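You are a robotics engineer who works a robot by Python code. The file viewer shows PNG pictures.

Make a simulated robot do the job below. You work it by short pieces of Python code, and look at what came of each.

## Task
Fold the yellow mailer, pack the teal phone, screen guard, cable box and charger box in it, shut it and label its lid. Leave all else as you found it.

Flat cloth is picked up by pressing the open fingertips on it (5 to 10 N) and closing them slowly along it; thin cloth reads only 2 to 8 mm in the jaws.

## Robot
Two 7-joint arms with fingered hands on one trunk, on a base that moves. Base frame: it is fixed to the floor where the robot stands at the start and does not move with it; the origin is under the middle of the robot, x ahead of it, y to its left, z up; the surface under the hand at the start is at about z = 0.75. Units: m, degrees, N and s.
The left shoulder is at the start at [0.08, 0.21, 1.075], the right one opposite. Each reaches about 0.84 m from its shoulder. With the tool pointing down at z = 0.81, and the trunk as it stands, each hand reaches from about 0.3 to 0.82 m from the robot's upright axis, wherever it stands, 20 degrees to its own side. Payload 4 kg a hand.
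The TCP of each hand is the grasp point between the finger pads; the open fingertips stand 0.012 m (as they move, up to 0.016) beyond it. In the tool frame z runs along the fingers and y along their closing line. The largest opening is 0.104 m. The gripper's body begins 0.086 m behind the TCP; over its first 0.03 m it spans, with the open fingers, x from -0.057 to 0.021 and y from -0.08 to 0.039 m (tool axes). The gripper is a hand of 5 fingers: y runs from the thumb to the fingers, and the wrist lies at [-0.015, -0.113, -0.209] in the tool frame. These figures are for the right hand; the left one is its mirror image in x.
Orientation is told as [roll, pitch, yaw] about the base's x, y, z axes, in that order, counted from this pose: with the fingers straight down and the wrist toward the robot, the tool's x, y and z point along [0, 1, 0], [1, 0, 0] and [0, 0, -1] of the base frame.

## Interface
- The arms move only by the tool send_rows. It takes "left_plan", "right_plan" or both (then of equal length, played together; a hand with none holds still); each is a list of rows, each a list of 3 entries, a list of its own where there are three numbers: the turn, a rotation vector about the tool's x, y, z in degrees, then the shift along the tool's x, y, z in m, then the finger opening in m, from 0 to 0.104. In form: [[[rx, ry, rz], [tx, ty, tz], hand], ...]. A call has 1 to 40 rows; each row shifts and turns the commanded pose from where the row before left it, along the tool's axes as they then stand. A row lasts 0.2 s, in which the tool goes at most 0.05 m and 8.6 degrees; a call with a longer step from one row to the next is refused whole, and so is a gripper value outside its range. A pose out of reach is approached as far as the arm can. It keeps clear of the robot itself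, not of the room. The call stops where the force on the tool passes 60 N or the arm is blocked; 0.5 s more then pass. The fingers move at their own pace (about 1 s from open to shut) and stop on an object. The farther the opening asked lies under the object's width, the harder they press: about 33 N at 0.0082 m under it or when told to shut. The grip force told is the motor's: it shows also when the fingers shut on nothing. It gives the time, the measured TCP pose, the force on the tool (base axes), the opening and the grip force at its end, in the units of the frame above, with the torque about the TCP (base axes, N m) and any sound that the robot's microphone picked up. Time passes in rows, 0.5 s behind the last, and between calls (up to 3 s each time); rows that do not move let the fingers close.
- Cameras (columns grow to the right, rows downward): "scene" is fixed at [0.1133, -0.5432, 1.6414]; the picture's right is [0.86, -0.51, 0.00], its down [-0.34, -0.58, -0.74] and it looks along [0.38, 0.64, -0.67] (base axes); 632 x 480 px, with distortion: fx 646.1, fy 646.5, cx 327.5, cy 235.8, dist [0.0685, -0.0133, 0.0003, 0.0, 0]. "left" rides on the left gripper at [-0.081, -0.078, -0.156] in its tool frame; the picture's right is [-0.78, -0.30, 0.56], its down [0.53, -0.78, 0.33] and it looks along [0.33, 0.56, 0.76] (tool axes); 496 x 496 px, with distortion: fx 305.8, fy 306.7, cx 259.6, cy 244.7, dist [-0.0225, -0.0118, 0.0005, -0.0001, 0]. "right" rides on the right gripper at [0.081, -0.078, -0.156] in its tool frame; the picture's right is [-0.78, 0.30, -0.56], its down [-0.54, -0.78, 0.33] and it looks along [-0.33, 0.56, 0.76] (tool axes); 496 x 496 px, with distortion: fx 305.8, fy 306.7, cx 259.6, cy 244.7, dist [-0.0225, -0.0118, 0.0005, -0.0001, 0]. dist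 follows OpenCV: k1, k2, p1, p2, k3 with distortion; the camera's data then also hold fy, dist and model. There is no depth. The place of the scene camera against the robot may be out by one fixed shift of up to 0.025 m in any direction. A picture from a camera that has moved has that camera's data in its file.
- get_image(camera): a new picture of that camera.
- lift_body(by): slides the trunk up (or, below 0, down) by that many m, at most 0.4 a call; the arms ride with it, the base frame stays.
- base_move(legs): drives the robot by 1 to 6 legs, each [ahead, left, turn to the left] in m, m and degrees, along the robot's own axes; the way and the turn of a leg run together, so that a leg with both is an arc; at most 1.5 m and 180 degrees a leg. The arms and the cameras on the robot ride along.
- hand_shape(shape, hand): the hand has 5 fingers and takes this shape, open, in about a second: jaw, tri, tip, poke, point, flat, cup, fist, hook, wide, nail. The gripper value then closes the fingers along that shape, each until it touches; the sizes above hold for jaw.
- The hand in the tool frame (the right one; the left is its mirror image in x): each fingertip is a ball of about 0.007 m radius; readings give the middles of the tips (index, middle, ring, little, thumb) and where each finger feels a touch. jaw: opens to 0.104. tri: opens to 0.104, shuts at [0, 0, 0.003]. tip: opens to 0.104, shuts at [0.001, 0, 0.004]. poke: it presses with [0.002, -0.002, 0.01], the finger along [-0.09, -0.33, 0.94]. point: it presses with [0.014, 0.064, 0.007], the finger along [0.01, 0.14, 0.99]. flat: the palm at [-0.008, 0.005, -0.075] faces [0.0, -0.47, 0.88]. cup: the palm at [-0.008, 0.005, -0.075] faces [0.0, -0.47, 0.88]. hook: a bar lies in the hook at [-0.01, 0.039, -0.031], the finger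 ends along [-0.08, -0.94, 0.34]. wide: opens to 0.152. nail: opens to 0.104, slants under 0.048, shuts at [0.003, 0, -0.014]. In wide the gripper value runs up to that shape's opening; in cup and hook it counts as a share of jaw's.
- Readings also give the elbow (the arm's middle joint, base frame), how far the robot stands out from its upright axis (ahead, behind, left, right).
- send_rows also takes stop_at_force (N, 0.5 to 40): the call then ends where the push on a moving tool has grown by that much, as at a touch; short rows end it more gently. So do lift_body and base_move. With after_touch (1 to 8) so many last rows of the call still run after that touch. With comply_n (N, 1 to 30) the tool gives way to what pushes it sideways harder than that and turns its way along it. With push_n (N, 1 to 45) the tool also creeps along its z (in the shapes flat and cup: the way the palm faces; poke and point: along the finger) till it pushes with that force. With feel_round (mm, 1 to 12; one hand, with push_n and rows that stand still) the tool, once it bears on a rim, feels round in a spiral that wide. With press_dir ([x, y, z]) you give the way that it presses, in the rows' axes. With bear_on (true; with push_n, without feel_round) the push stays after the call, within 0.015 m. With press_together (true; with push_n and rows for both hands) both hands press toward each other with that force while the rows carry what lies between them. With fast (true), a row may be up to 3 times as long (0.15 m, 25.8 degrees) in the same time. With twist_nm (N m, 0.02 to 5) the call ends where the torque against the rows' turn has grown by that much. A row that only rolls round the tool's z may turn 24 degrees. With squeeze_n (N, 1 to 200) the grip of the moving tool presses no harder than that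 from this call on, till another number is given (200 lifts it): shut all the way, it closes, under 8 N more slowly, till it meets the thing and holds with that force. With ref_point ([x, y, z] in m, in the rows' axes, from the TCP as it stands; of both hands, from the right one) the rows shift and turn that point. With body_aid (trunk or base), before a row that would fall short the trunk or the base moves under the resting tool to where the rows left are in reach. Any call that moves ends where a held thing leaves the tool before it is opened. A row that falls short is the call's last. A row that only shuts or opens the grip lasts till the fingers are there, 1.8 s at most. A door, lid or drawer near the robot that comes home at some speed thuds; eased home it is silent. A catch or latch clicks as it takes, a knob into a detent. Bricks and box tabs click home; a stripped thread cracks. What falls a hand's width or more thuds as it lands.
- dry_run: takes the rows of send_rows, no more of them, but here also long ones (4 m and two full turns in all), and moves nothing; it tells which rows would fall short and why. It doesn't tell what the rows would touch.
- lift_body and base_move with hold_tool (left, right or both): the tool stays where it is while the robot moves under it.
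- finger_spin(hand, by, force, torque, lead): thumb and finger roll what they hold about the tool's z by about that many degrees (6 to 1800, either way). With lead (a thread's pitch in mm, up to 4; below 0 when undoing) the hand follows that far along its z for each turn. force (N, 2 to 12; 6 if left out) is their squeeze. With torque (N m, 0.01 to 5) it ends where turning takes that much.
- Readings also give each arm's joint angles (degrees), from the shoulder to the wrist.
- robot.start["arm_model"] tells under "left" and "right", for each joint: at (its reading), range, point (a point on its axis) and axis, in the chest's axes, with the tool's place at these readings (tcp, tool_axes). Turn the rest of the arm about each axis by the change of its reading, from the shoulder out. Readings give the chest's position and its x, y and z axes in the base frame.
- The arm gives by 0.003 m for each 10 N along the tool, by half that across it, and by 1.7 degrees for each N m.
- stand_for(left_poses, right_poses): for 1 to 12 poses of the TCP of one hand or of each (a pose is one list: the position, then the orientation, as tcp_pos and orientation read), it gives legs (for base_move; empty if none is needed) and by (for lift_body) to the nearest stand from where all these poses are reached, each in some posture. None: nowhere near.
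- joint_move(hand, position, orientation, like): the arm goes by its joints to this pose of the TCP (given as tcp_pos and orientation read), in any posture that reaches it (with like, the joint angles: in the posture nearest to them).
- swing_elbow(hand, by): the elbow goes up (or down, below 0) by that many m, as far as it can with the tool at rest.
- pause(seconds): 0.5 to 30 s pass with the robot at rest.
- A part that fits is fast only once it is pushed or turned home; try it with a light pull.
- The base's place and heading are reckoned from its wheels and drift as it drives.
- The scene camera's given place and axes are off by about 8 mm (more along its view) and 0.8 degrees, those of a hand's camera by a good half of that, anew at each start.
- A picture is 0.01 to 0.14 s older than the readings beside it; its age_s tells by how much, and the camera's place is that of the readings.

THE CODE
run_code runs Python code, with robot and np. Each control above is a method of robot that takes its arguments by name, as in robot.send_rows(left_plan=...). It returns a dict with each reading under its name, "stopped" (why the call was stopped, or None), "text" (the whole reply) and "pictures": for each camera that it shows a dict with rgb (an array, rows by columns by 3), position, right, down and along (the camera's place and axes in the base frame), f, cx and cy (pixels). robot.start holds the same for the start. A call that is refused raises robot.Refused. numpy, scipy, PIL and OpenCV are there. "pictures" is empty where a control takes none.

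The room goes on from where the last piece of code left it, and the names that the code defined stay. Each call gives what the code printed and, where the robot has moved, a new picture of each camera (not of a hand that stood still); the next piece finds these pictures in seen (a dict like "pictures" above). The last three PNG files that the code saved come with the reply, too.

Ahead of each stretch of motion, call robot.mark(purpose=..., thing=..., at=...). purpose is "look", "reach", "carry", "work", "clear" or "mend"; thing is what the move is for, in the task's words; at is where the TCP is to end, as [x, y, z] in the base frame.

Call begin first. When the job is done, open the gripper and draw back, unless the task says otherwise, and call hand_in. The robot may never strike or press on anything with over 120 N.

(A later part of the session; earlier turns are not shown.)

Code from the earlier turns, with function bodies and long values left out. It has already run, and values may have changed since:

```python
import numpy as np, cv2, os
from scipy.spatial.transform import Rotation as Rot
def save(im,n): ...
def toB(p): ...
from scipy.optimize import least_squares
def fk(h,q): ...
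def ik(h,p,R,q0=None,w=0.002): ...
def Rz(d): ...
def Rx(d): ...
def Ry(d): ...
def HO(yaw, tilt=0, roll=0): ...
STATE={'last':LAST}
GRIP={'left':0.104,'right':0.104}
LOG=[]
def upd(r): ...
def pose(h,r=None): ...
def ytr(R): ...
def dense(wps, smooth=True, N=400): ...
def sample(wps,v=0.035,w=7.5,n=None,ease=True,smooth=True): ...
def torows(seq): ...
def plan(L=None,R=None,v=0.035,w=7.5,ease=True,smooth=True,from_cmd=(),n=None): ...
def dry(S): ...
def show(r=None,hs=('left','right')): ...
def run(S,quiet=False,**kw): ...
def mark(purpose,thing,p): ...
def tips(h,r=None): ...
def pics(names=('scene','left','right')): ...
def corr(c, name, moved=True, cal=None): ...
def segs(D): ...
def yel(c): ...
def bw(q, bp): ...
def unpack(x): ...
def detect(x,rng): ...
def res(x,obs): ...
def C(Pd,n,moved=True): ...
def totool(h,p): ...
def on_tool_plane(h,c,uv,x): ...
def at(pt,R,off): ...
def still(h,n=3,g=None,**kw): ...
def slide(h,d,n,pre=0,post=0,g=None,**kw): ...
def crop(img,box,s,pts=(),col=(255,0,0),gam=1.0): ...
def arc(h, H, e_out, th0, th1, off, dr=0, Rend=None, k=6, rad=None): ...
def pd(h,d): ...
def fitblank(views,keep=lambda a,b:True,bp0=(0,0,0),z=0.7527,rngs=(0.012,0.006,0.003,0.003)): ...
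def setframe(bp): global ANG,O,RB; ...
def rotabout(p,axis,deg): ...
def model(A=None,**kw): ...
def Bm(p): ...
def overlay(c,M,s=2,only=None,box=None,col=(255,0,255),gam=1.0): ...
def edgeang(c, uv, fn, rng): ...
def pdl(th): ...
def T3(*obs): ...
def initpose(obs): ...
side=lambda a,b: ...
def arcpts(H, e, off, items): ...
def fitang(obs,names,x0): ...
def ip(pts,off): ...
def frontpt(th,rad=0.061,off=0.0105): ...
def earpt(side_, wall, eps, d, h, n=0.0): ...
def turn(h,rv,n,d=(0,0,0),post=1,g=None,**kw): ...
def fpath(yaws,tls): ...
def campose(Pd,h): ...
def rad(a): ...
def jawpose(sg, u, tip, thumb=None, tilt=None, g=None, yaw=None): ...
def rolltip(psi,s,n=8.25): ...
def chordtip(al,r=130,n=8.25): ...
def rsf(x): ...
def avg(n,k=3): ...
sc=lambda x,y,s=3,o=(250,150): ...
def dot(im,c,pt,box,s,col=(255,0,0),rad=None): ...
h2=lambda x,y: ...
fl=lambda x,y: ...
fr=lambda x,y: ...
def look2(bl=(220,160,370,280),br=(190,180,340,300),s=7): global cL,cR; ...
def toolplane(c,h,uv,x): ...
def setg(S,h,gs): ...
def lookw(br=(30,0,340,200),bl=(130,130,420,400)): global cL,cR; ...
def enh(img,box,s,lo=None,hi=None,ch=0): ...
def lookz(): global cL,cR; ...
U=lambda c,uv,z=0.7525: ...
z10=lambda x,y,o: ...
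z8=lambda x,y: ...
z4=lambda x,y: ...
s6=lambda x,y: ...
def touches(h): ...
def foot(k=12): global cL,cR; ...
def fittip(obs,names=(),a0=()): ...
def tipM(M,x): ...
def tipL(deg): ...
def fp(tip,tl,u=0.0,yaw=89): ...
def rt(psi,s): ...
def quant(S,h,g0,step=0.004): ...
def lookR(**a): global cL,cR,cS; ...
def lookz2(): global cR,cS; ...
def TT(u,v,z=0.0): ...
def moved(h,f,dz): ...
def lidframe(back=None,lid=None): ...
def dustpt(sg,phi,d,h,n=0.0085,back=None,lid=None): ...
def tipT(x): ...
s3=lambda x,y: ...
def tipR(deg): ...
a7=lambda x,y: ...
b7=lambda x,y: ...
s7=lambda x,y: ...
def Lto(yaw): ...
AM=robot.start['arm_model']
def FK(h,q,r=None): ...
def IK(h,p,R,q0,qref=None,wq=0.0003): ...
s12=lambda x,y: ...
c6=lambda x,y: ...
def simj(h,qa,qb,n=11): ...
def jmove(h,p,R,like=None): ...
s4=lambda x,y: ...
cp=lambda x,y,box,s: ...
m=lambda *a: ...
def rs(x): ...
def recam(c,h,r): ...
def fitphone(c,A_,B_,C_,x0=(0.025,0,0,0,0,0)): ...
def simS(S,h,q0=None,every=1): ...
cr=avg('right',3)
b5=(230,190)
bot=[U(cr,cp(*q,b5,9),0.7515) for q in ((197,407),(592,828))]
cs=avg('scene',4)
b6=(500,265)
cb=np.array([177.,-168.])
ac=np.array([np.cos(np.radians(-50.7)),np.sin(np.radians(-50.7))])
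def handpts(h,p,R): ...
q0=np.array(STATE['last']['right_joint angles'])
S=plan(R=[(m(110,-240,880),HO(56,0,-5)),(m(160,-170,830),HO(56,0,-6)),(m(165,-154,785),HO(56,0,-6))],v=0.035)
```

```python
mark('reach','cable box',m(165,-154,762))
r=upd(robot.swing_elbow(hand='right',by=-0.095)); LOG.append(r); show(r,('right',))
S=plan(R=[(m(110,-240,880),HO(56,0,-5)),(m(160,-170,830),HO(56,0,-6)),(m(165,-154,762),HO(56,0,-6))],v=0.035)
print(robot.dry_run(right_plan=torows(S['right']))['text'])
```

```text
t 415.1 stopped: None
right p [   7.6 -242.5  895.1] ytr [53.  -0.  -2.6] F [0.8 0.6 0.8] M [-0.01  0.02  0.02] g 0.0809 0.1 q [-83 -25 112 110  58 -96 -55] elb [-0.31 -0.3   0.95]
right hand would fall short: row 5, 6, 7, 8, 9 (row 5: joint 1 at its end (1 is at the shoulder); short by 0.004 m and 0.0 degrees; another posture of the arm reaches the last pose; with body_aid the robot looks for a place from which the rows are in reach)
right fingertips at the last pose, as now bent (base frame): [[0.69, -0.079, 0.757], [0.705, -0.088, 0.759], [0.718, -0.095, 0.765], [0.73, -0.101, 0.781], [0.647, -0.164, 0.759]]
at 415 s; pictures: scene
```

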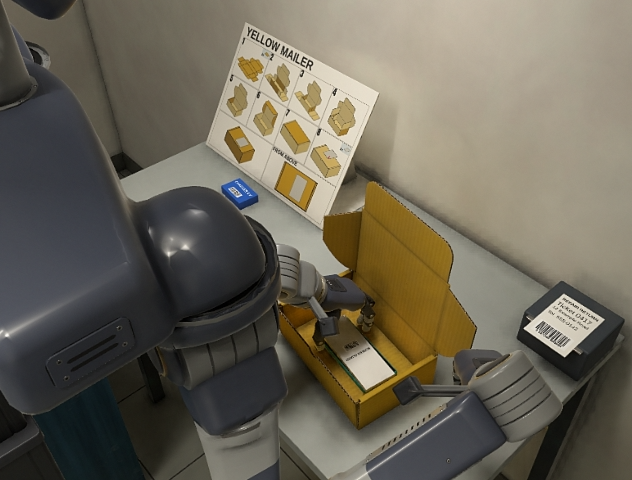

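```python
q0=np.array(STATE['last']['right_joint angles'])
for P,yw in ((m(120,-250,880),56),(m(60,-260,900),56),(m(130,-250,930),56)):
    for qq in ([-10,30,10,80,0,-70,0],[50,25,-20,100,50,-100,-60],[-30,0,40,90,40,-70,-30]):
        q,er=IK('right',P,HO(yw,0,-6),np.array(qq,float)); print(np.round(P*1000),np.round(q),round(er,3)); simj('right',q0,q,6)
```

```text
[ 120. -250.  880.] [  21.   27.   16.   87.   29. -102.  -77.] 0.0
0.0 [   6. -243.  896.] [53.1  0.1 -2.6] maxu [  89. -224.  908.] minz 891 v -296 -188 elb [-313. -301.  951.]
0.2 [ -35. -213.  830.] [51.1 -0.4  8.4] maxu [  49. -197.  831.] minz 824 v -263 -158 elb [-341. -243.  935.]
0.4 [ -33. -166.  805.] [51.4  3.1 13.8] maxu [  51. -150.  805.] minz 797 v -216 -110 elb [-329. -187.  927.]
0.6 [  10. -142.  813.] [53.1  7.  12.2] maxu [  94. -124.  819.] minz 800 v -193 -86 elb [-285. -155.  926.]
0.8 [  72. -168.  842.] [55.4  7.1  4.5] maxu [ 154. -147.  856.] minz 829 v -220 -110 elb [-227. -158.  934.]
1.0 [ 120. -250.  880.] [56. -0. -6.] maxu [ 201. -226.  896.] minz 875 v -304 -192 elb [-177. -201.  951.]
[ 120. -250.  880.] [ 49.  28. -22.  87.  45. -94. -66.] 0.0
0.0 [   6. -243.  896.] [53.1  0.1 -2.6] maxu [  89. -224.  908.] minz 891 v -296 -188 elb [-313. -301.  951.]
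0.2 [ -39. -188.  829.] [51.1  2.3 11.6] maxu [  45. -172.  831.] minz 822 v -237 -132 elb [-347. -240.  936.]
0.4 [ -24. -121.  820.] [51.   9.3 17.5] maxu [  60. -106.  824.] minz 805 v -182 -66 elb [-331. -185.  927.]
0.6 [ 36. -99. 846.] [53.1 14.9 13.8] maxu [119. -81. 859.] minz 824 v -167 -43 elb [-280. -165.  926.]
0.8 [  97. -143.  874.] [56.2 12.7  3.5] maxu [ 178. -122.  895.] minz 855 v -195 -85 elb [-227. -196.  934.]
1.0 [ 120. -250.  880.] [56.  0. -6.] maxu [ 201. -226.  896.] minz 875 v -304 -192 elb [-207. -268.  952.]
[ 120. -250.  880.] [  12.   29.   30.   87.   23. -104.  -81.] 0.0
0.0 [   6. -243.  896.] [53.1  0.1 -2.6] maxu [  89. -224.  908.] minz 891 v -296 -188 elb [-313. -301.  951.]
0.2 [ -33. -220.  830.] [51.  -1.1  7.2] maxu [  52. -204.  832.] minz 824 v -270 -165 elb [-338. -242.  934.]
0.4 [ -33. -179.  802.] [51.3  1.5 12.3] maxu [  51. -163.  802.] minz 796 v -228 -123 elb [-325. -185.  926.]
0.6 [   6. -155.  807.] [53.   5.  11.2] maxu [  90. -137.  812.] minz 796 v -206 -99 elb [-281. -147.  927.]
0.8 [  67. -176.  835.] [55.3  5.5  4.2] maxu [ 149. -155.  847.] minz 824 v -229 -118 elb [-221. -143.  937.]
1.0 [ 120. -250.  880.] [56.  0. -6.] maxu [ 201. -226.  896.] minz 875 v -304 -192 elb [-164. -177.  956.]
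[  60. -260.  900.] [  23.   22.   20.  100.   32. -111.  -77.] 0.0
0.0 [   6. -243.  896.] [53.1  0.1 -2.6] maxu [  89. -224.  908.] minz 891 v -296 -188 elb [-313. -301.  951.]
0.2 [ -41. -220.  842.] [52.  -1.1  6.8] maxu [  43. -203.  844.] minz 835 v -271 -165 elb [-343. -248.  937.]
0.4 [ -48. -184.  824.] [52.5  1.8 11.4] maxu [  36. -166.  825.] minz 817 v -235 -128 elb [-336. -196.  928.]
0.6 [ -18. -167.  835.] [53.9  5.4 10. ] maxu [  65. -148.  841.] minz 824 v -219 -110 elb [-300. -162.  925.]
0.8 [  27. -191.  863.] [55.7  5.7  3.2] maxu [ 108. -170.  877.] minz 852 v -244 -133 elb [-249. -162.  929.]
1.0 [  60. -260.  900.] [56. -0. -6.] maxu [ 141. -236.  916.] minz 895 v -314 -202 elb [-204. -196.  940.]
[  60. -260.  900.] [  55.   22.  -20.  100.   45. -104.  -67.] 0.0
0.0 [   6. -243.  896.] [53.1  0.1 -2.6] maxu [  89. -224.  908.] minz 891 v -296 -188 elb [-313. -301.  951.]
0.2 [ -47. -200.  839.] [51.6  1.1  9.9] maxu [  37. -184.  840.] minz 832 v -250 -144 elb [-352. -245.  937.]
0.4 [ -43. -146.  833.] [51.6  7.3 15.1] maxu [  41. -129.  836.] minz 820 v -198 -90 elb [-342. -191.  929.]
0.6 [   3. -130.  858.] [53.3 12.5 11.5] maxu [  86. -113.  871.] minz 840 v -190 -74 elb [-299. -169.  925.]
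0.8 [  49. -171.  888.] [55.9 10.9  2.3] maxu [ 130. -151.  908.] minz 871 v -223 -114 elb [-253. -192.  928.]
1.0 [  60. -260.  900.] [56. -0. -6.] maxu [ 141. -236.  916.] minz 895 v -314 -202 elb [-238. -253.  940.]
[  60. -260.  900.] [  12.   24.   34.  100.   26. -114.  -82.] 0.0
0.0 [   6. -243.  896.] [53.1  0.1 -2.6] maxu [  89. -224.  908.] minz 891 v -296 -188 elb [-313. -301.  951.]
0.2 [ -38. -226.  843.] [52.  -1.6  5.6] maxu [  46. -209.  846.] minz 836 v -277 -170 elb [-339. -247.  936.]
0.4 [ -46. -195.  823.] [52.7  0.4  9.9] maxu [  38. -177.  824.] minz 818 v -246 -138 elb [-331. -193.  927.]
0.6 [ -21. -179.  831.] [54.2  3.5  8.8] maxu [  63. -159.  836.] minz 822 v -231 -121 elb [-295. -156.  926.]
0.8 [  23. -199.  859.] [55.7  4.2  2.8] maxu [ 105. -177.  871.] minz 849 v -252 -140 elb [-242. -149.  932.]
1.0 [  60. -260.  900.] [56.  0. -6.] maxu [ 141. -236.  916.] minz 895 v -314 -202 elb [-189. -175.  945.]
[ 130. -250.  930.] [  22.   34.   14.   89.   30. -108.  -72.] 0.0
0.0 [   6. -243.  896.] [53.1  0.1 -2.6] maxu [  89. -224.  908.] minz 891 v -296 -188 elb [-313. -301.  951.]
0.2 [ -38. -201.  832.] [51.3  0.2 10.1] maxu [  47. -186.  832.] minz 827 v -252 -146 elb [-339. -237.  933.]
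0.4 [ -31. -147.  817.] [51.8  4.7 16.2] maxu [  53. -130.  817.] minz 807 v -196 -91 elb [-320. -177.  926.]
0.6 [  20. -123.  839.] [53.9  9.3 14.1] maxu [ 103. -104.  845.] minz 823 v -182 -66 elb [-267. -146.  928.]
0.8 [  85. -157.  881.] [56.4  8.7  5.3] maxu [ 166. -135.  896.] minz 866 v -209 -98 elb [-201. -157.  942.]
1.0 [ 130. -250.  930.] [56. -0. -6.] maxu [ 211. -226.  946.] minz 925 v -304 -192 elb [-148. -212.  966.]
[ 130. -250.  930.] [  48.   35.  -21.   89.   47. -100.  -60.] 0.0
0.0 [   6. -243.  896.] [53.1  0.1 -2.6] maxu [  89. -224.  908.] minz 891 v -296 -188 elb [-313. -301.  951.]
0.2 [ -39. -176.  834.] [51.1  3.5 13.2] maxu [  45. -160.  835.] minz 826 v -225 -121 elb [-344. -234.  934.]
0.4 [ -18. -104.  838.] [51.1 11.7 19.7] maxu [ 66. -87. 842.] minz 820 v -174 -49 elb [-320. -176.  926.]
0.6 [ 47. -84. 878.] [53.8 17.8 15.2] maxu [129. -65. 894.] minz 854 v -162 -28 elb [-260. -160.  928.]
0.8 [ 109. -134.  918.] [57.4 14.6  3.9] maxu [ 189. -113.  940.] minz 896 v -193 -76 elb [-200. -200.  941.]
1.0 [ 130. -250.  930.] [56.  0. -6.] maxu [ 211. -226.  946.] minz 925 v -304 -192 elb [-180. -284.  969.]
[ 130. -250.  930.] [  14.   36.   26.   89.   23. -111.  -76.] 0.0
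0.0 [   6. -243.  896.] [53.1  0.1 -2.6] maxu [  89. -224.  908.] minz 891 v -296 -188 elb [-313. -301.  951.]
0.2 [ -36. -208.  832.] [51.3 -0.5  9. ] maxu [  48. -193.  832.] minz 826 v -259 -153 elb [-336. -236.  933.]
0.4 [ -32. -158.  813.] [51.9  3.  14.8] maxu [  52. -141.  812.] minz 804 v -208 -102 elb [-317. -174.  926.]
0.6 [  15. -135.  830.] [54.   7.  13.2] maxu [  98. -115.  835.] minz 818 v -187 -77 elb [-264. -138.  930.]
0.8 [  80. -164.  873.] [56.3  7.1  5.1] maxu [ 162. -141.  886.] minz 860 v -216 -105 elb [-196. -142.  945.]
1.0 [ 130. -250.  930.] [56.  0. -6.] maxu [ 211. -226.  946.] minz 925 v -304 -192 elb [-136. -187.  971.]
at 415 s; pictures: none, as the robot has not moved
```

```python
print(np.round(AM['right']['axis'],2)[:4],np.round(AM['right']['at'],0))
p,R=pose('right')
def IKe(h,p,R,q0,ev):
    rg=np.array(AM[h]['range'])
    def rs(q):
        p_,R_,J=FK(h,q); return np.r_[(p_-p)*10,Rot.from_matrix(R_@R.T).as_rotvec()*2,(J[3][1]-ev)*3]
    s=least_squares(rs,np.clip(q0,rg[:,0]+2,rg[:,1]-2),bounds=(rg[:,0]+1,rg[:,1]-1)); return s.x,np.linalg.norm(s.fun)
for P in (p,p+m(-40,0,0),p+m(-80,-20,20)):
    for start in (q0,np.array([30,15,10,110,30,-105,-75.])):
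        q=start.copy(); print(np.round(P*1000))
        for ev in (-0.30,-0.27,-0.24,-0.21,-0.19,-0.17):
            q,er=IKe('right',P,R,q,ev); print('  ',ev,np.round(q).astype(int),round(er,3),np.round(FK('right',q)[2][3]*1000))
```

```text
[[ 0.    0.   -1.  ]
 [ 0.36 -0.93  0.  ]
 [ 0.58  0.23 -0.78]
 [ 0.26 -0.96 -0.09]] [ -21.   39.    8.  114.  -14. -115.    3.]
[   8. -242.  895.]
   -0.3 [-83 -25 112 110  58 -96 -55] 0.0 [-312. -300.  950.]
   -0.27 [ -91  -19  124  110   53 -101  -58] 0.0 [-298. -270.  939.]
   -0.24 [-106  -15  143  110   47 -106  -63] 0.0 [-282. -240.  931.]
   -0.21 [-106  -13  144  111   46 -105  -64] 0.078 [-285. -233.  930.]
   -0.19 [-106  -12  144  111   46 -105  -64] 0.13 [-287. -227.  929.]
   -0.17 [-106  -11  145  112   45 -105  -65] 0.182 [-290. -222.  928.]
[   8. -242.  895.]
   -0.3 [ 97  25 -68 110  58 -96 -55] 0.0 [-312. -300.  950.]
   -0.27 [  89   19  -56  110   53 -101  -58] 0.0 [-298. -270.  939.]
   -0.24 [  74   15  -37  110   47 -106  -63] 0.0 [-282. -240.  931.]
   -0.21 [  48   12   -8  110   41 -110  -67] 0.0 [-264. -210.  928.]
   -0.19 [  28   13   15  110   37 -113  -71] 0.0 [-251. -190.  929.]
   -0.17 [  15   13   29  110   34 -114  -74] 0.025 [-244. -176.  930.]
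[ -32. -242.  895.]
   -0.3 [-64 -27  96 117  61 -95 -55] 0.0 [-355. -300.  956.]
   -0.27 [ -67  -20  103  117   57 -100  -59] 0.0 [-340. -270.  942.]
   -0.24 [ -74  -14  114  117   52 -106  -63] 0.0 [-323. -240.  932.]
   -0.21 [ -95   -8  138  117   46 -111  -67] 0.0 [-303. -210.  927.]
   -0.19 [-102   -7  146  117   45 -111  -69] 0.038 [-300. -201.  926.]
   -0.17 [-101   -6  146  117   44 -111  -70] 0.09 [-302. -196.  925.]
[ -32. -242.  895.]
   -0.3 [ 106   22  -72  115   57 -101  -57] 0.1 [-330. -283.  945.]
   -0.27 [ 106   18  -69  116   54 -104  -60] 0.051 [-326. -260.  938.]
   -0.24 [ 106   14  -66  117   52 -106  -63] 0.0 [-323. -240.  932.]
   -0.21 [  85    8  -41  117   46 -111  -67] 0.0 [-303. -210.  927.]
   -0.19 [  52    6   -6  117   42 -114  -71] 0.0 [-288. -190.  925.]
   -0.17 [  36    6   11  117   40 -114  -73] 0.044 [-286. -181.  925.]
[ -72. -262.  915.]
   -0.3 [ -53  -30   95  121   68 -100  -58] 0.0 [-384. -300.  964.]
   -0.27 [ -56  -22  101  121   63 -106  -61] 0.0 [-362. -270.  946.]
   -0.24 [ -62  -15  112  121   58 -113  -65] 0.0 [-337. -240.  934.]
   -0.21 [ -62  -12  113  122   55 -114  -67] 0.06 [-333. -226.  931.]
   -0.19 [ -60  -11  111  122   54 -114  -68] 0.107 [-332. -218.  930.]
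   -0.17 [ -57   -9  109  123   53 -114  -70] 0.154 [-331. -210.  928.]
[ -72. -262.  915.]
   -0.3 [ 106   19  -60  119   59 -114  -61] 0.175 [-325. -262.  938.]
   -0.27 [ 106   17  -59  119   57 -114  -62] 0.127 [-324. -253.  935.]
   -0.24 [ 106   15  -58  120   55 -114  -64] 0.11 [-322. -242.  933.]
   -0.21 [ 106   12  -57  120   53 -114  -66] 0.136 [-320. -230.  930.]
   -0.19 [ 106   11  -56  121   52 -114  -67] 0.167 [-319. -221.  929.]
   -0.17 [ 106    9  -56  121   50 -114  -69] 0.203 [-318. -212.  927.]
at 415 s; pictures: none, as the robot has not moved
```

```python
res=[]
hp=np.array([[6,55,5],[-43,50,-15],[0,-55,5],[81,-78,-156],[21,-80,-100],[21,39,-100],[-57,39,-100]])/1000
def clear_box(P):
    # distance to right wall/box block and flat dust flap
    d1=np.linalg.norm(np.maximum(np.maximum(m(-80,-120,750)-P,P-m(82,120,826)),0),axis=1)
    d2=np.linalg.norm(np.maximum(np.maximum(m(80,-170,826)-P,P-m(92,110,1040)),0),axis=1)
    return min(d1.min(),d2.min())
for u_ in (0,40,80,120):
  for v_ in (-260,-300,-340):
    for z_ in (850,880,910):
      for q1 in (0,15):
        P=m(u_,v_,z_); q,er=IK('right',P,HO(56,0,-6),np.array([q1,22,30,95,25,-100,-80.]))
        if er>0.005 or q[5]<-112: continue
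        zs=[];cl_=[]
        for f in np.linspace(0,1,11):
            p_,R_,J=FK('right',q0+(q-q0)*f); zs.append(p_[2]); cl_.append(clear_box(p_+hp@R_.T))
        res.append((round((min(zs[0],zs[-1])-min(zs))*1000),round(min(cl_)*1000),round(min(zs)*1000),u_,v_,z_,np.round(q).astype(int).tolist()))
for x in sorted(res,key=lambda x:-min(x[1]-25,(48-x[0])*2))[:12]: print(x)
```

```text
(29, 50, 821, 0, -260, 850, [9, 8, 39, 106, 34, -108, -86])
(36, 52, 814, 0, -300, 850, [22, 13, 34, 101, 32, -112, -92])
(29, 45, 821, 0, -260, 850, [16, 8, 32, 106, 35, -107, -85])
(39, 31, 811, 40, -260, 850, [9, 15, 37, 99, 29, -106, -86])
(46, 43, 804, 40, -300, 850, [16, 20, 38, 94, 27, -110, -93])
(46, 39, 804, 40, -300, 850, [21, 19, 32, 94, 29, -109, -91])
(39, 28, 811, 40, -260, 850, [15, 14, 31, 99, 31, -105, -84])
(54, 44, 796, 40, -340, 850, [28, 24, 32, 88, 27, -112, -97])
(56, 15, 794, 80, -300, 850, [21, 25, 30, 87, 26, -106, -90])
(57, 18, 793, 80, -300, 850, [17, 26, 35, 87, 24, -107, -92])
(50, 6, 800, 80, -260, 850, [10, 22, 35, 92, 25, -104, -86])
(58, 25, 822, 40, -260, 880, [10, 19, 37, 102, 28, -112, -84])
at 415 s; pictures: none, as the robot has not moved
```

```python
P=m(0,-275,850); q,er=IK('right',P,HO(56,0,-6),np.array([14,10,37,104,33,-110,-89.])); print(np.round(q),er)
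simj('right',q0,q,6)
r=jmove('right',P,HO(56,0,-6),q)
r=upd(robot.hand_shape(shape='tri',hand='right')); LOG.append(r); GRIP['right']=r['right_grip_width']; print(r['right_fingertips'])
```

```text
[  14.   10.   37.  104.   33. -110.  -89.] 2.0082045143571436e-06
0.0 [   6. -243.  896.] [53.1  0.1 -2.6] maxu [  89. -224.  908.] minz 891 v -296 -188 elb [-313. -301.  951.]
0.2 [ -38. -244.  848.] [52.2 -2.3  2.9] maxu [  46. -226.  853.] minz 841 v -295 -189 elb [-344. -259.  940.]
0.4 [ -57. -230.  824.] [52.6 -1.3  5.9] maxu [  27. -212.  827.] minz 817 v -281 -174 elb [-349. -215.  932.]
0.6 [ -50. -220.  819.] [53.7  0.9  5.1] maxu [  34. -201.  825.] minz 813 v -272 -164 elb [-330. -179.  927.]
0.8 [ -25. -233.  829.] [55.   2.1  0.8] maxu [  57. -212.  841.] minz 822 v -286 -176 elb [-296. -163.  925.]
1.0 [  -0. -275.  850.] [56. -0. -6.] maxu [  81. -251.  866.] minz 845 v -329 -217 elb [-257. -171.  928.]
t 418.9 stopped: None
right p [ 5.000e-01 -2.751e+02  8.506e+02] ytr [55.9 -0.3 -6. ] F [ 0.3 -0.2  1. ] M [0.   0.01 0.01] g 0.0809 0.1 q [  16   10   36  104   33 -110  -89] elb [-0.26 -0.17  0.93]
[[0.0084, 0.0581, 0.0032], [-0.008, 0.0591, 0.0041], [-0.0249, -0.0072, -0.0517], [-0.037, -0.01, -0.0566], [-0.0001, -0.0593, 0.0022]]
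at 420 s; pictures: scene, right
```

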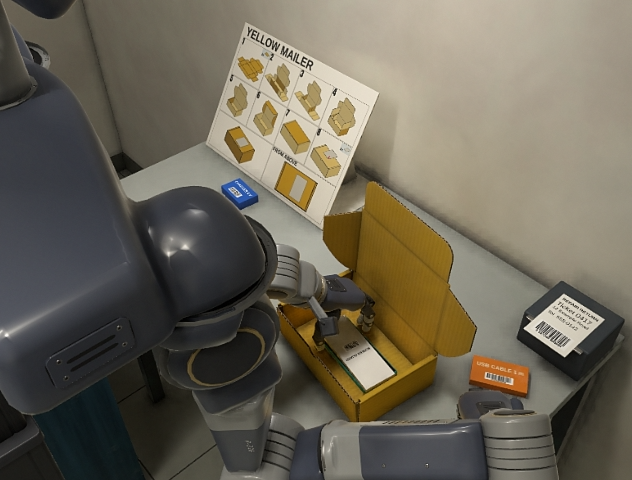

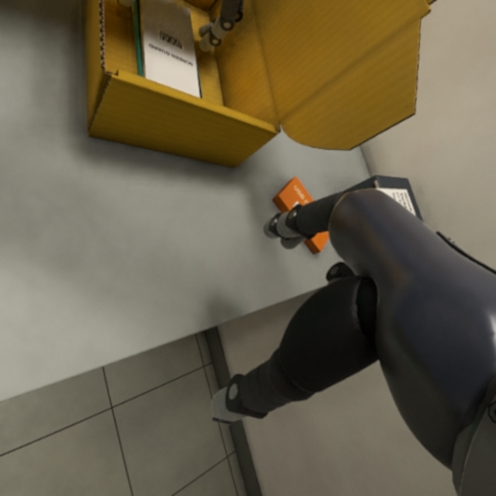

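```python
ch=np.array([42.3,489.7]); cbg=cb-18*ac
print(cbg)
S=plan(L=[(m(1,36,825),HO(0,0,1)),(m(-35,75,870),HO(0)),(m(-52,170,874),HO(0)),(m(-30,300,860),HO(1)),(m(25,440,825),HO(2.5)),(m(*ch,792),HO(3))],
       R=[(m(70,-265,845),HO(56,0,-6)),(m(135,-215,828),HO(56,0,-6)),(m(160,-170,805),HO(56,0,-6)),(m(*cbg,788),HO(56,0,-6))],v=0.042)
setg(S,'left',lambda i:0.074); setg(S,'right',lambda i:0.082)
def handcloud(h,g=0.08):
    s=1 if h=='right' else -1; o=g*500+7
    P=[(8,o+7,3),(15,o+7,-30),(-15,o+7,-30),(15,o+5,-50),(24,39,-86),(-57,39,-86),(-52,35,-60),(-52,22,-32),(0,-o-8,5),(12,-o-12,-40),(-12,-o-12,-40),(21,-80,-90),(21,-80,-128),(24,-40,-128),(24,0,-110),(-57,-80,-100)]
    P+=[tuple(np.array([-15,-113,-209])*(1-f)+np.array([81,-78,-156])*f) for f in np.linspace(0.3,1,5)]
    P+=[(81+a,-78+b,-156+c) for a in (-15,15) for b in (-15,15) for c in (-15,15)]
    return np.array(P,float)*[s,1,1]/1000
def blk(P,lo,hi): return np.linalg.norm(np.maximum(np.maximum(m(*lo)-P,P-m(*hi)),0),axis=1).min()*1000
for p_,R_,g_ in S['right']:
    P=p_+handcloud('right',g_)@R_.T
    print(np.round(p_*1000),'flap',round(blk(P,(82,-169,826),(92,-100,945))),'label',round(blk(P,(232,-228,818),(360,-150,823))),'disp',round(blk(P,(260,-245,750),(380,-125,822))))
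simS(S,'left',every=3)
d=dry(S)
```

```text
[ 165.59914429 -154.07087622]
[   1. -275.  851.] flap 78 label 198 disp 221
[   9. -275.  850.] flap 74 label 191 disp 213
[  26. -274.  849.] flap 63 label 175 disp 196
[  42. -271.  848.] flap 52 label 159 disp 180
[  59. -268.  846.] flap 44 label 143 disp 164
[  75. -263.  844.] flap 39 label 128 disp 148
[  90. -256.  842.] flap 34 label 112 disp 132
[ 104. -247.  839.] flap 28 label 97 disp 118
[ 116. -236.  835.] flap 25 label 82 disp 105
[ 127. -224.  831.] flap 30 label 69 disp 93
[ 138. -211.  827.] flap 28 label 58 disp 81
[ 146. -198.  821.] flap 27 label 48 disp 71
[ 154. -184.  814.] flap 29 label 38 disp 61
[ 160. -171.  806.] flap 20 label 28 disp 52
[ 164. -159.  794.] flap 19 label 18 disp 45
[ 166. -154.  788.] flap 18 label 14 disp 42
0 [  2.  38. 774.] [-0.5  0.1  2.2] [-30   7 -18  90 -23 -70  42] 0.0 step 0
3 [-23.  58. 862.] [ 0.  -0.   0.3] [-29   6 -17 109 -20 -85  34] 0.0 step 9
6 [-52. 173. 874.] [ 0. -0.  0.] [-18  -8  -4 125  -9 -80  12] 0.0 step 9
9 [-32. 293. 861.] [ 0.9 -0.   0. ] [ -5  -5  14 119  11 -79 -15] 0.0 step 9
12 [ 11. 405. 837.] [ 2.1 -0.   0. ] [  7  11  23  99  17 -79 -36] 0.0 step 8
15 [ 42. 490. 792.] [ 3. -0.  0.] [ 17  23  25  76  18 -72 -49] 0.0 step 5
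15 rows; every row is in reach
left fingertips at the last pose, as now bent (base frame): [[0.552, 0.507, 0.786], [0.55, 0.525, 0.786], [0.497, 0.535, 0.846], [0.495, 0.547, 0.852], [0.463, 0.506, 0.787]]
right fingertips at the last pose, as now bent (base frame): [[0.693, -0.069, 0.785], [0.708, -0.076, 0.786], [0.684, -0.139, 0.846], [0.693, -0.145, 0.853], [0.641, -0.175, 0.787]]
at 423 s; pictures: scene
```

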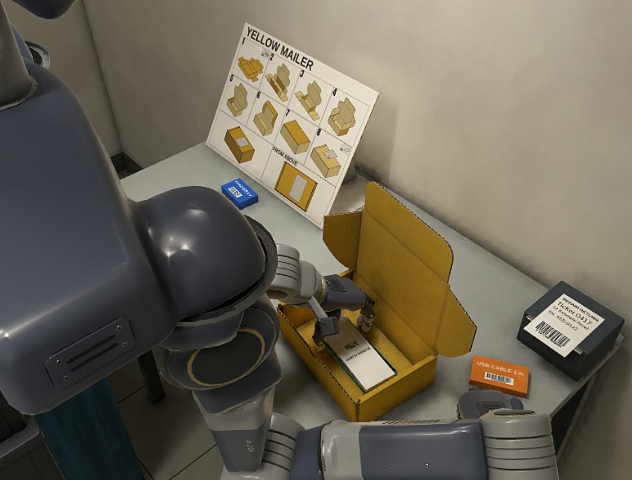

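```python
S=plan(L=[(m(1,36,825),HO(0,0,1)),(m(-35,75,870),HO(0)),(m(-52,170,874),HO(0)),(m(-30,300,860),HO(1)),(m(25,440,825),HO(2.5)),(m(*ch,794),HO(3))],
       R=[(m(70,-267,845),HO(56,0,-6)),(m(135,-217,828),HO(56,0,-6)),(m(158,-176,806),HO(56,0,-6)),(m(163,-162,793),HO(56,0,-6))],v=0.042)
setg(S,'left',lambda i:0.074); setg(S,'right',lambda i:0.082)
mark('reach','cable box and charger box',m(*cbg,762))
r=run(S)
cs=avg('scene',3); save(crop(cs['rgb'],(380,220,632,440),5,gam=0.8),'a.png')
```

```text
t 427.3 stopped: None
left p [ 40.7 487.8 792.3] ytr [ 3.3  0.4 -0.2] F [ 0.4  0.1 -0.4] M [-0.01 -0.01  0.02] g 0.074 0.0 q [ 14  23  29  78  17 -72 -50] elb [-0.26  0.27  0.94]
right p [ 162.6 -161.5  794.2] ytr [56.   0.2 -5.8] F [ 0.4 -0.1  0.5] M [-0.03 -0.01  0.  ] g 0.0827 0.1 q [  2  25  26  75  24 -82 -77] elb [-0.19 -0.16  0.95]
   >> left joints allow a turn about the tool's z of: [100.0, -170.0]
   >> right joints allow a turn about the tool's z of: [220.0, -120.0]
at 427 s; pictures: scene, right, left, a.png
```

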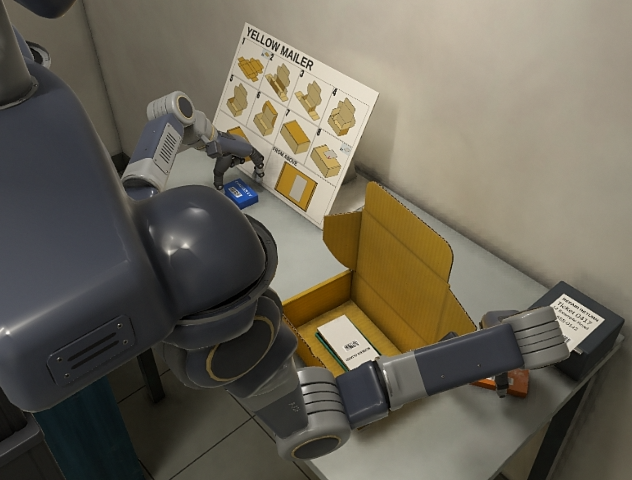

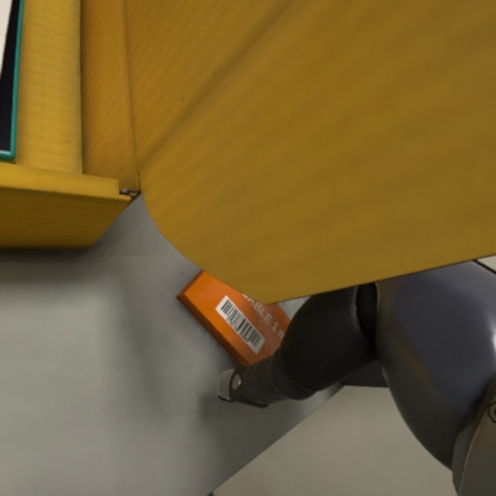

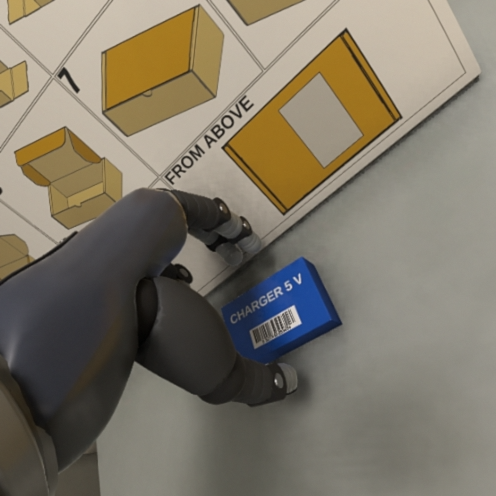

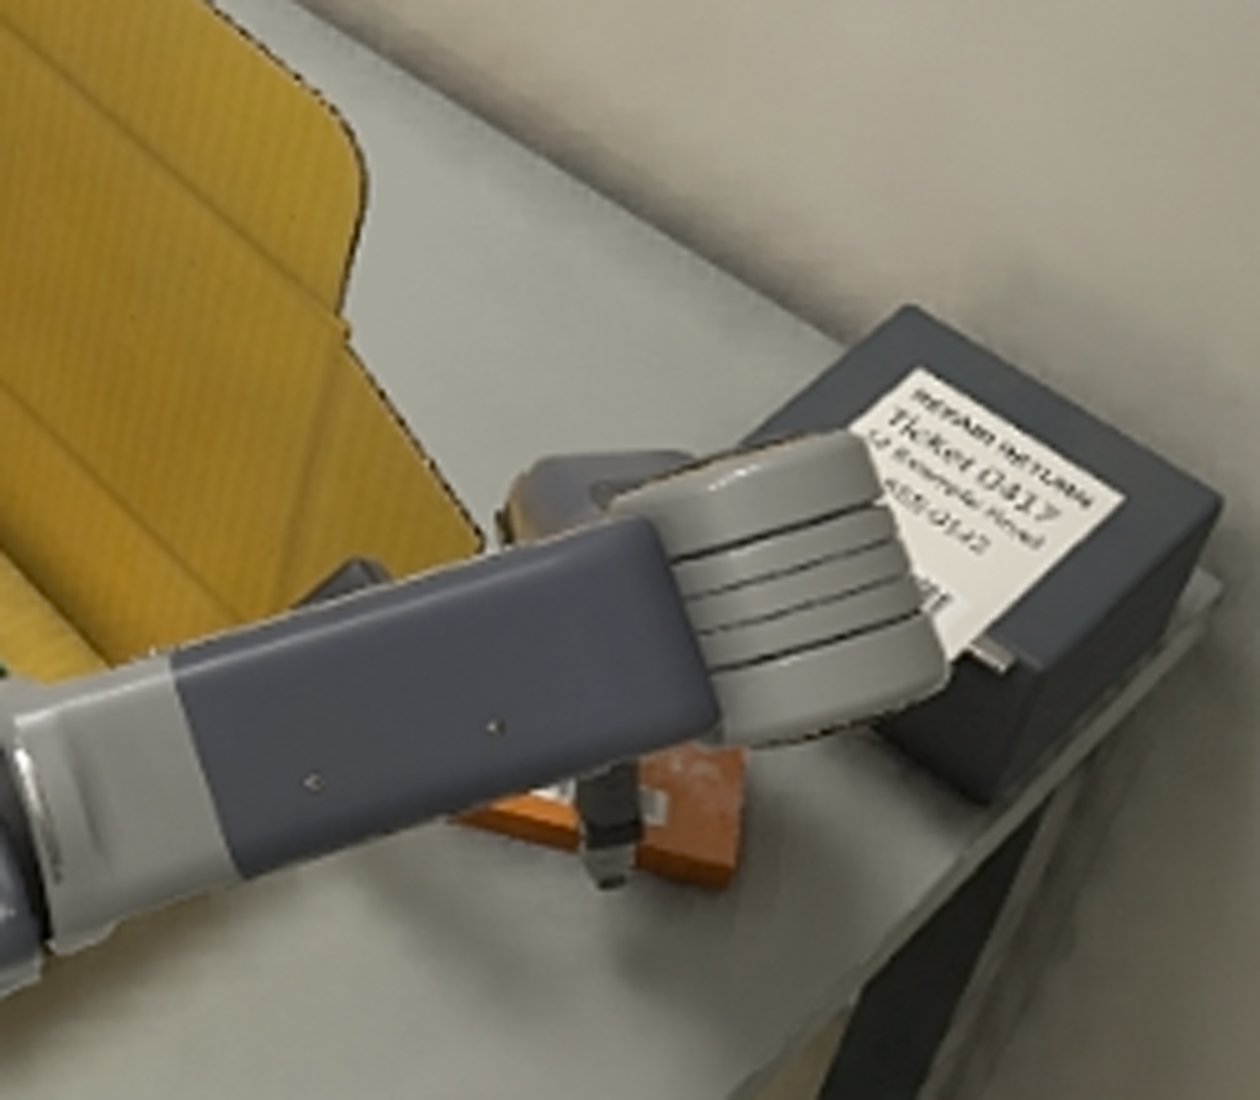

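```python
cl=C(seen,'left'); cr=C(seen,'right')
print('charger',[U(cl,q,0.7715)[:2] for q in ((302.5,257),(331,320),(222,308))],U(cl,(342,324),0.7515))
print('cable',[U(cr,q,0.7635)[:2] for q in ((183,294),(203,271),(252,362))],U(cr,(177,297),0.7515))
print(np.round(tips('left')*1000),np.round(tips('right')*1000))
for sh,yw in ((-18,55),(-16,55),(-14,55),(-16,53)):
    p_=m(*(cb+sh*ac),762); R_=HO(yw,0,-6); P=p_+handcloud('right',0.082)@R_.T
    print(sh,yw,'flap',round(blk(P,(82,-169,880),(92,-100,945))),round(blk(P,(82,-155,826),(92,-100,880))),'label',round(blk(P,(232,-228,818),(360,-150,823))),'disp',round(blk(P,(260,-245,750),(380,-125,822))))
```

```text
charger [array([ 64.7, 453.9]), array([ 18.3, 451.8]), array([ 61. , 527.6])] [ 19.1 452.1 751.5]
cable [array([ 126.5, -149.4]), array([ 143.2, -134.9]), array([ 173.1, -201. ])] [ 128.  -149.5  751.5]
[[ 85. 481. 789.]
 [ 85. 499. 789.]
 [ 32. 513. 849.]
 [ 30. 525. 854.]
 [ -4. 486. 789.]] [[ 182. -117.  790.]
 [ 195. -126.  791.]
 [ 175. -178.  851.]
 [ 182. -185.  860.]
 [ 136. -202.  791.]]
-18 55 flap 18 24 label 10 disp 37
-16 55 flap 17 24 label 9 disp 36
-14 55 flap 16 23 label 8 disp 35
-16 53 flap 17 23 label 9 disp 36
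at 427 s; pictures: none, as the robot has not moved
```

```python
cbg=cb-17*ac+np.array([-0.8,-0.6])
S=plan(L=[(m(40.5,489.7,778),HO(3)),(m(40.5,489.7,765),HO(3))],R=[(m(*cbg,779),HO(55,0,-5)),(m(*cbg,763.5),HO(55,0,-5))],v=0.008)
setg(S,'left',lambda i:0.066); setg(S,'right',lambda i:0.076)
r=run(S,stop_at_force=3.0); print(np.round(tips('right')*1000,1))
if not r['stopped']:
    z=[[[0,0,0],[0,0,0],0.0]]*3
    r=upd(robot.send_rows(left_plan=z,right_plan=z,squeeze_n=12)); LOG.append(r); GRIP['left']=GRIP['right']=0.0; show(r); print(r['left_fingertips'],r['right_fingertips'])
```

```text
t 429.1 stopped: None
left p [ 38.2 490.6 763.3] ytr [ 2.7 -0.2 -0.1] F [-0.1  1.  -0.4] M [0.01 0.01 0.01] g 0.0658 0.1 q [ 14  22  29  73  18 -68 -53] elb [-0.26  0.27  0.94]
right p [ 165.1 -156.3  762.5] ytr [55.   0.1 -5.3] F [-0.7  0.3 -0.4] M [0.02 0.02 0.  ] g 0.0789 0.0 q [  1  24  26  70  24 -76 -78] elb [-0.19 -0.15  0.95]
   >> left joints allow a turn about the tool's z of: [80.0, -160.0]
   >> right joints allow a turn about the tool's z of: [200.0, -90.0]
[[ 183.7 -114.6  757.5]
 [ 198.  -124.9  759.4]
 [ 177.3 -173.5  819.1]
 [ 185.  -180.   827.1]
 [ 139.4 -193.7  759.1]]
t 431.4 stopped: None
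left p [ 38.4 490.3 763.3] ytr [ 2.7 -0.2 -0.1] F [-0.6 -0.3 -1.2] M [ 0.01 -0.01  0.01] g 0.0425 11.7 q [ 14  22  29  73  18 -68 -52] elb [-0.26  0.27  0.94]
right p [ 164.9 -154.1  763.1] ytr [54.8  0.3 -5.3] F [1.3 0.2 2.6] M [ 0.08 -0.02 -0.03] g 0.0476 11.8 q [  1  24  26  69  24 -76 -78] elb [-0.19 -0.15  0.95]
   >> left_mean force: [0.21, -0.14, 0.25]
   >> left_touch: [[-0.0079, 0.0234, 0.0038], [0.0089, 0.024, 0.0039], -, -, [0.0003, -0.0254, 0.0025]]
   >> right_mean force: [0.4, 0.78, 1.69]
   >> right_touch: [[0.0109, 0.0277, 0.0057], [-0.0085, 0.0211, 0.0035], -, -, [-0.0002, -0.0304, 0.0035]]
   >> left joints allow a turn about the tool's z of: [80.0, -160.0]
   >> right joints allow a turn about the tool's z of: [200.0, -90.0]
[[-0.0081, 0.0269, 0.0043], [0.0084, 0.0282, 0.0037], [0.0249, -0.007, -0.0647], [0.0363, -0.0086, -0.0687], [0.0005, -0.0291, 0.0032]] [[0.0089, 0.0288, 0.0039], [-0.0082, 0.0251, 0.003], [-0.0248, -0.0071, -0.0579], [-0.0361, -0.0075, -0.0646], [0.0001, -0.0368, 0.0027]]
at 431 s; pictures: scene, right, left
```

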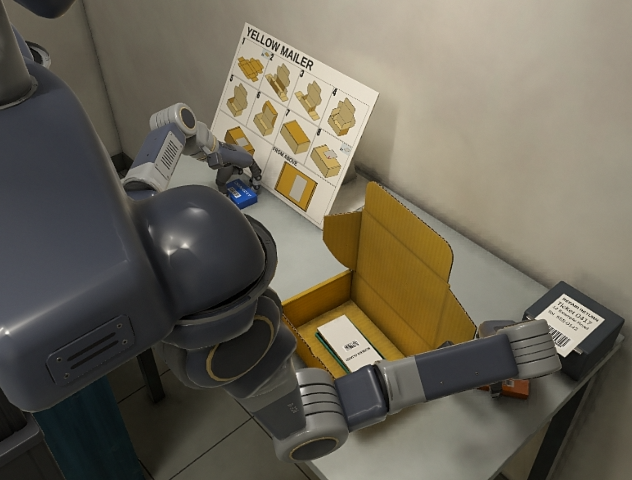

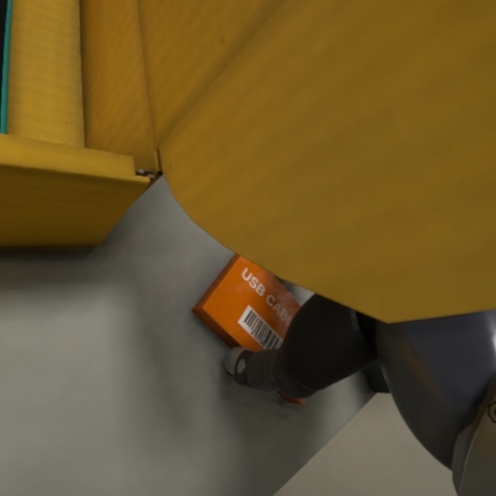

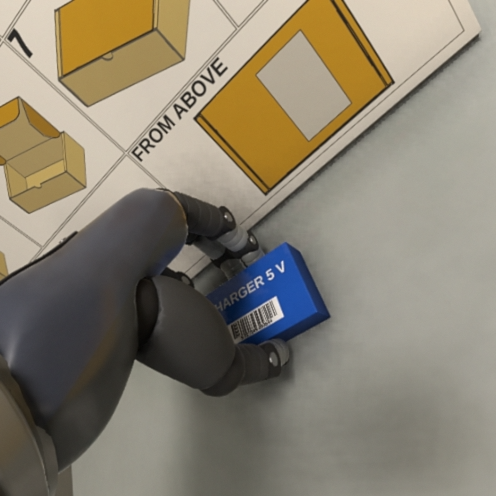

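```python
S=plan(L=[(m(36,488,790),HO(2.7)),(m(0,430,835),HO(2)),(m(-50,300,865),HO(0))],
       R=[(m(160,-161,778),HO(55,0,-5)),(m(133,-205,816),HO(55,0,-5)),(m(72,-250,856),HO(48,0,-4)),(m(2,-218,872),HO(30,0,-2)),(m(-20,-135,872),HO(14,0,0)),(m(-6,-48,860),HO(8,0,0)),(m(3,-27,828),HO(8)),(m(3,-25,800),HO(8))],v=0.033,w=7)
for p_,R_,g_ in S['right']:
    P=np.r_[p_+handcloud('right',0.052)@R_.T]; Q=p_+np.array([[-68,-20,0],[-58,33,0],[-68,-20,11],[-58,33,11],[22,-38,11],[33,15,11]])/1000@R_.T
    print(np.round(p_*1000),'flap',round(blk(P,(82,-169,826),(92,-100,945))),'label',round(blk(np.r_[P,Q],(232,-228,818),(360,-150,823))),'wall',round(blk(np.r_[P,Q],(-80,-119,750),(80,-109,826))))
d=robot.dry_run(**{h+'_plan':torows(s) for h,s in S.items()}); print(d['text'].split('\n')[0])
if 'every row is in reach' in d['text']:
    mark('carry','cable box',m(3,-25,779))
    r=run(S)
```

```text
[ 165. -154.  763.] flap 18 label 11 wall 68
[ 160. -160.  777.] flap 17 label 19 wall 64
[ 149. -181.  798.] flap 25 label 23 wall 60
[ 135. -203.  814.] flap 21 label 31 wall 65
[ 117. -223.  830.] flap 24 label 49 wall 75
[  95. -241.  845.] flap 23 label 76 wall 90
[  69. -250.  857.] flap 33 label 108 wall 100
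[  41. -243.  865.] flap 41 label 138 wall 94
[  14. -229.  871.] flap 50 label 166 wall 81
[  -3. -210.  872.] flap 55 label 184 wall 65
[ -13. -180.  872.] flap 54 label 197 wall 43
[ -19. -149.  872.] flap 55 label 207 wall 35
[ -19. -118.  872.] flap 52 label 209 wall 35
[-15. -87. 869.] flap 49 label 207 wall 37
[ -8. -57. 863.] flap 43 label 205 wall 26
[ -0. -34. 845.] flap 39 label 202 wall 10
[  3. -26. 816.] flap 40 label 201 wall 13
[  3. -25. 800.] flap 40 label 202 wall 14
every row is in reach
t 435.9 stopped: None
left p [-48.  300.5 864.5] ytr [ 0.  -0.1 -0.2] F [ 0.2  0.1 -1.2] M [-0.02  0.   -0.01] g 0.0421 12.2 q [ -4  -7  16 122  14 -80 -18] elb [-0.41  0.23  0.93]
right p [  2.8 -26.8 800.4] ytr [ 8.3 -0.3 -0. ] F [ 0.7 -0.7  0. ] M [-0.05 -0.02  0.  ] g 0.0446 12.2 q [-18  -9  -5 110 -15 -67  24] elb [-0.36 -0.21  0.93]
   >> left_touch: [[-0.0081, 0.0224, 0.0042], [0.008, 0.023, 0.0039], -, -, [-0.0004, -0.0246, 0.0028]]
   >> right_touch: [[0.0091, 0.0229, 0.0041], [-0.0075, 0.0195, 0.0042], -, -, [-0.001, -0.0318, 0.0035]]
   >> left joints allow a turn about the tool's z of: [60.0, -90.0]
   >> right joints allow a turn about the tool's z of: [80.0, -120.0]
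at 436 s; pictures: scene, right, left
```

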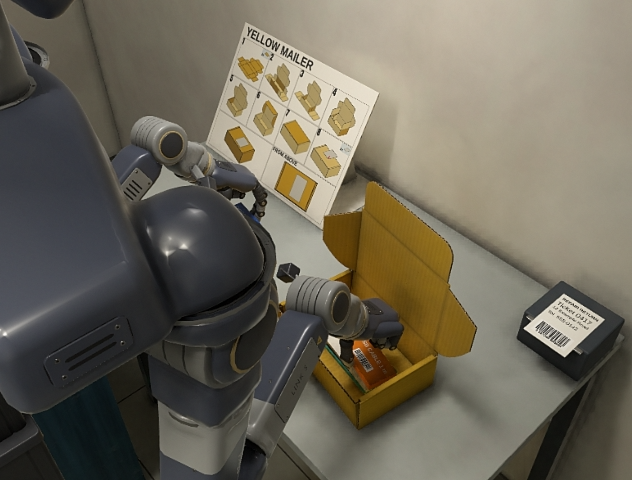

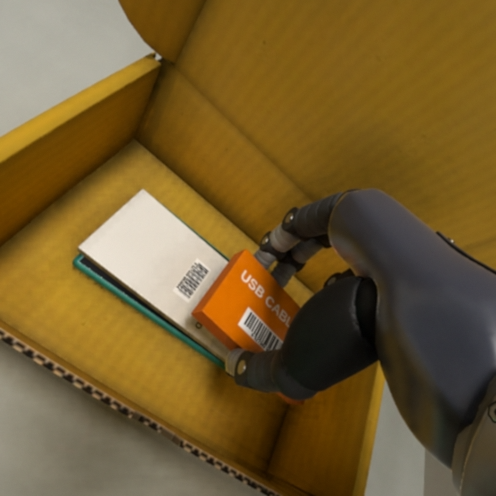

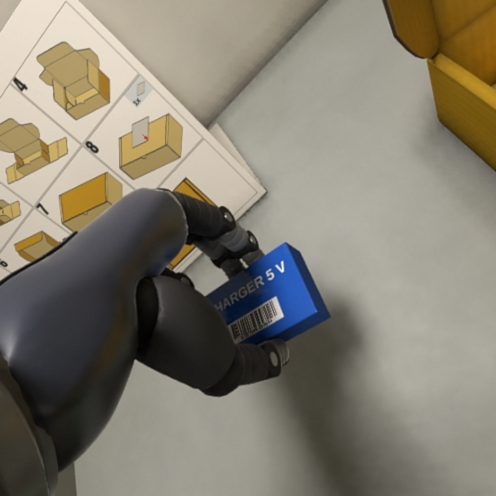

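```python
cr=avg('right',3); save(crop(cr['rgb'],(50,160,350,430),4,gam=0.85),'a.png')
p,R=pose('right')
zt=p[2]+0.0005
print('cable',[U(cr,q,zt)[:2] for q in ((199,309),(244,248),(304,400))])
print('guard',[U(cr,q,0.767)[:2] for q in ((142,189),(78,247),(222,352))],'phone',U(cr,(74,265),0.759))
```

```text
cable [array([-25.3,   1.8]), array([25.6, -1.9]), array([-31.8, -84.9])]
guard [array([31.5, 72.8]), array([-26.2,  73.9]), array([-26.4, -35.9])] phone [-33.6  69.5 759. ]
at 436 s; pictures: a.png
```

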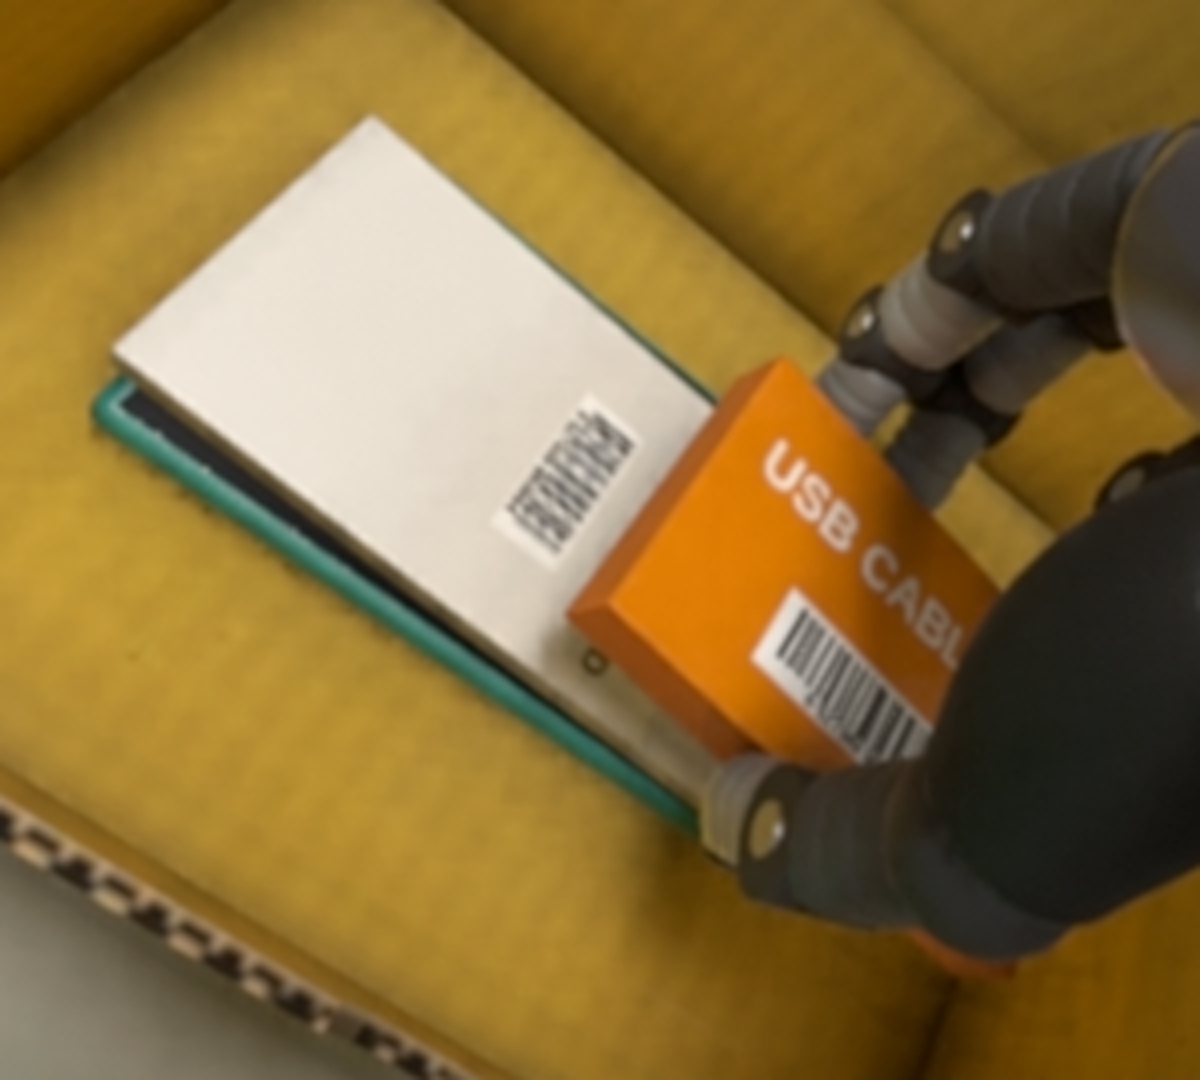

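```python
S=plan(R=[(m(7,-26.5,788),HO(12.5,0,-5)),(m(7,-26.5,776),HO(12.5,0,-5))],v=0.005,w=3,smooth=False,ease=False)
rows=torows(S['right']); R=HO(12.5,0,-5); rows.append([[0,0,0],[float(x) for x in R.T@np.array([0,0,0.001])],0.0])
r=upd(robot.send_rows(right_plan=rows,stop_at_force=2.0,after_touch=1)); LOG.append(r); show(r,('right',))
if pose('right')[0][2]<0.782:
    mark('clear','cable box',m(7,-26,779))
    r=still('right',1,g=0.068)
```

```text
t 438.2 stopped: None
right p [  7.2 -27.3 783.5] ytr [12.5 -0.1 -4.9] F [-0.2  0.9 -1. ] M [-0.02  0.02  0.02] g 0.0451 12.3 q [-19  -8  -6 106 -18 -65  22] elb [-0.35 -0.21  0.93]
   >> left_touch: [[-0.0087, 0.0228, 0.0041], [0.0096, 0.0225, 0.004], -, -, [-0.0002, -0.0247, 0.0033]]
   >> right_touch: [[0.01, 0.023, 0.0039], [-0.0078, 0.0188, 0.0037], -, -, [-0.0011, -0.0323, 0.003]]
   >> right joints allow a turn about the tool's z of: [180.0, -230.0]
   >> a touch in row 6; it went on from row 7
at 438 s; pictures: scene, right
```

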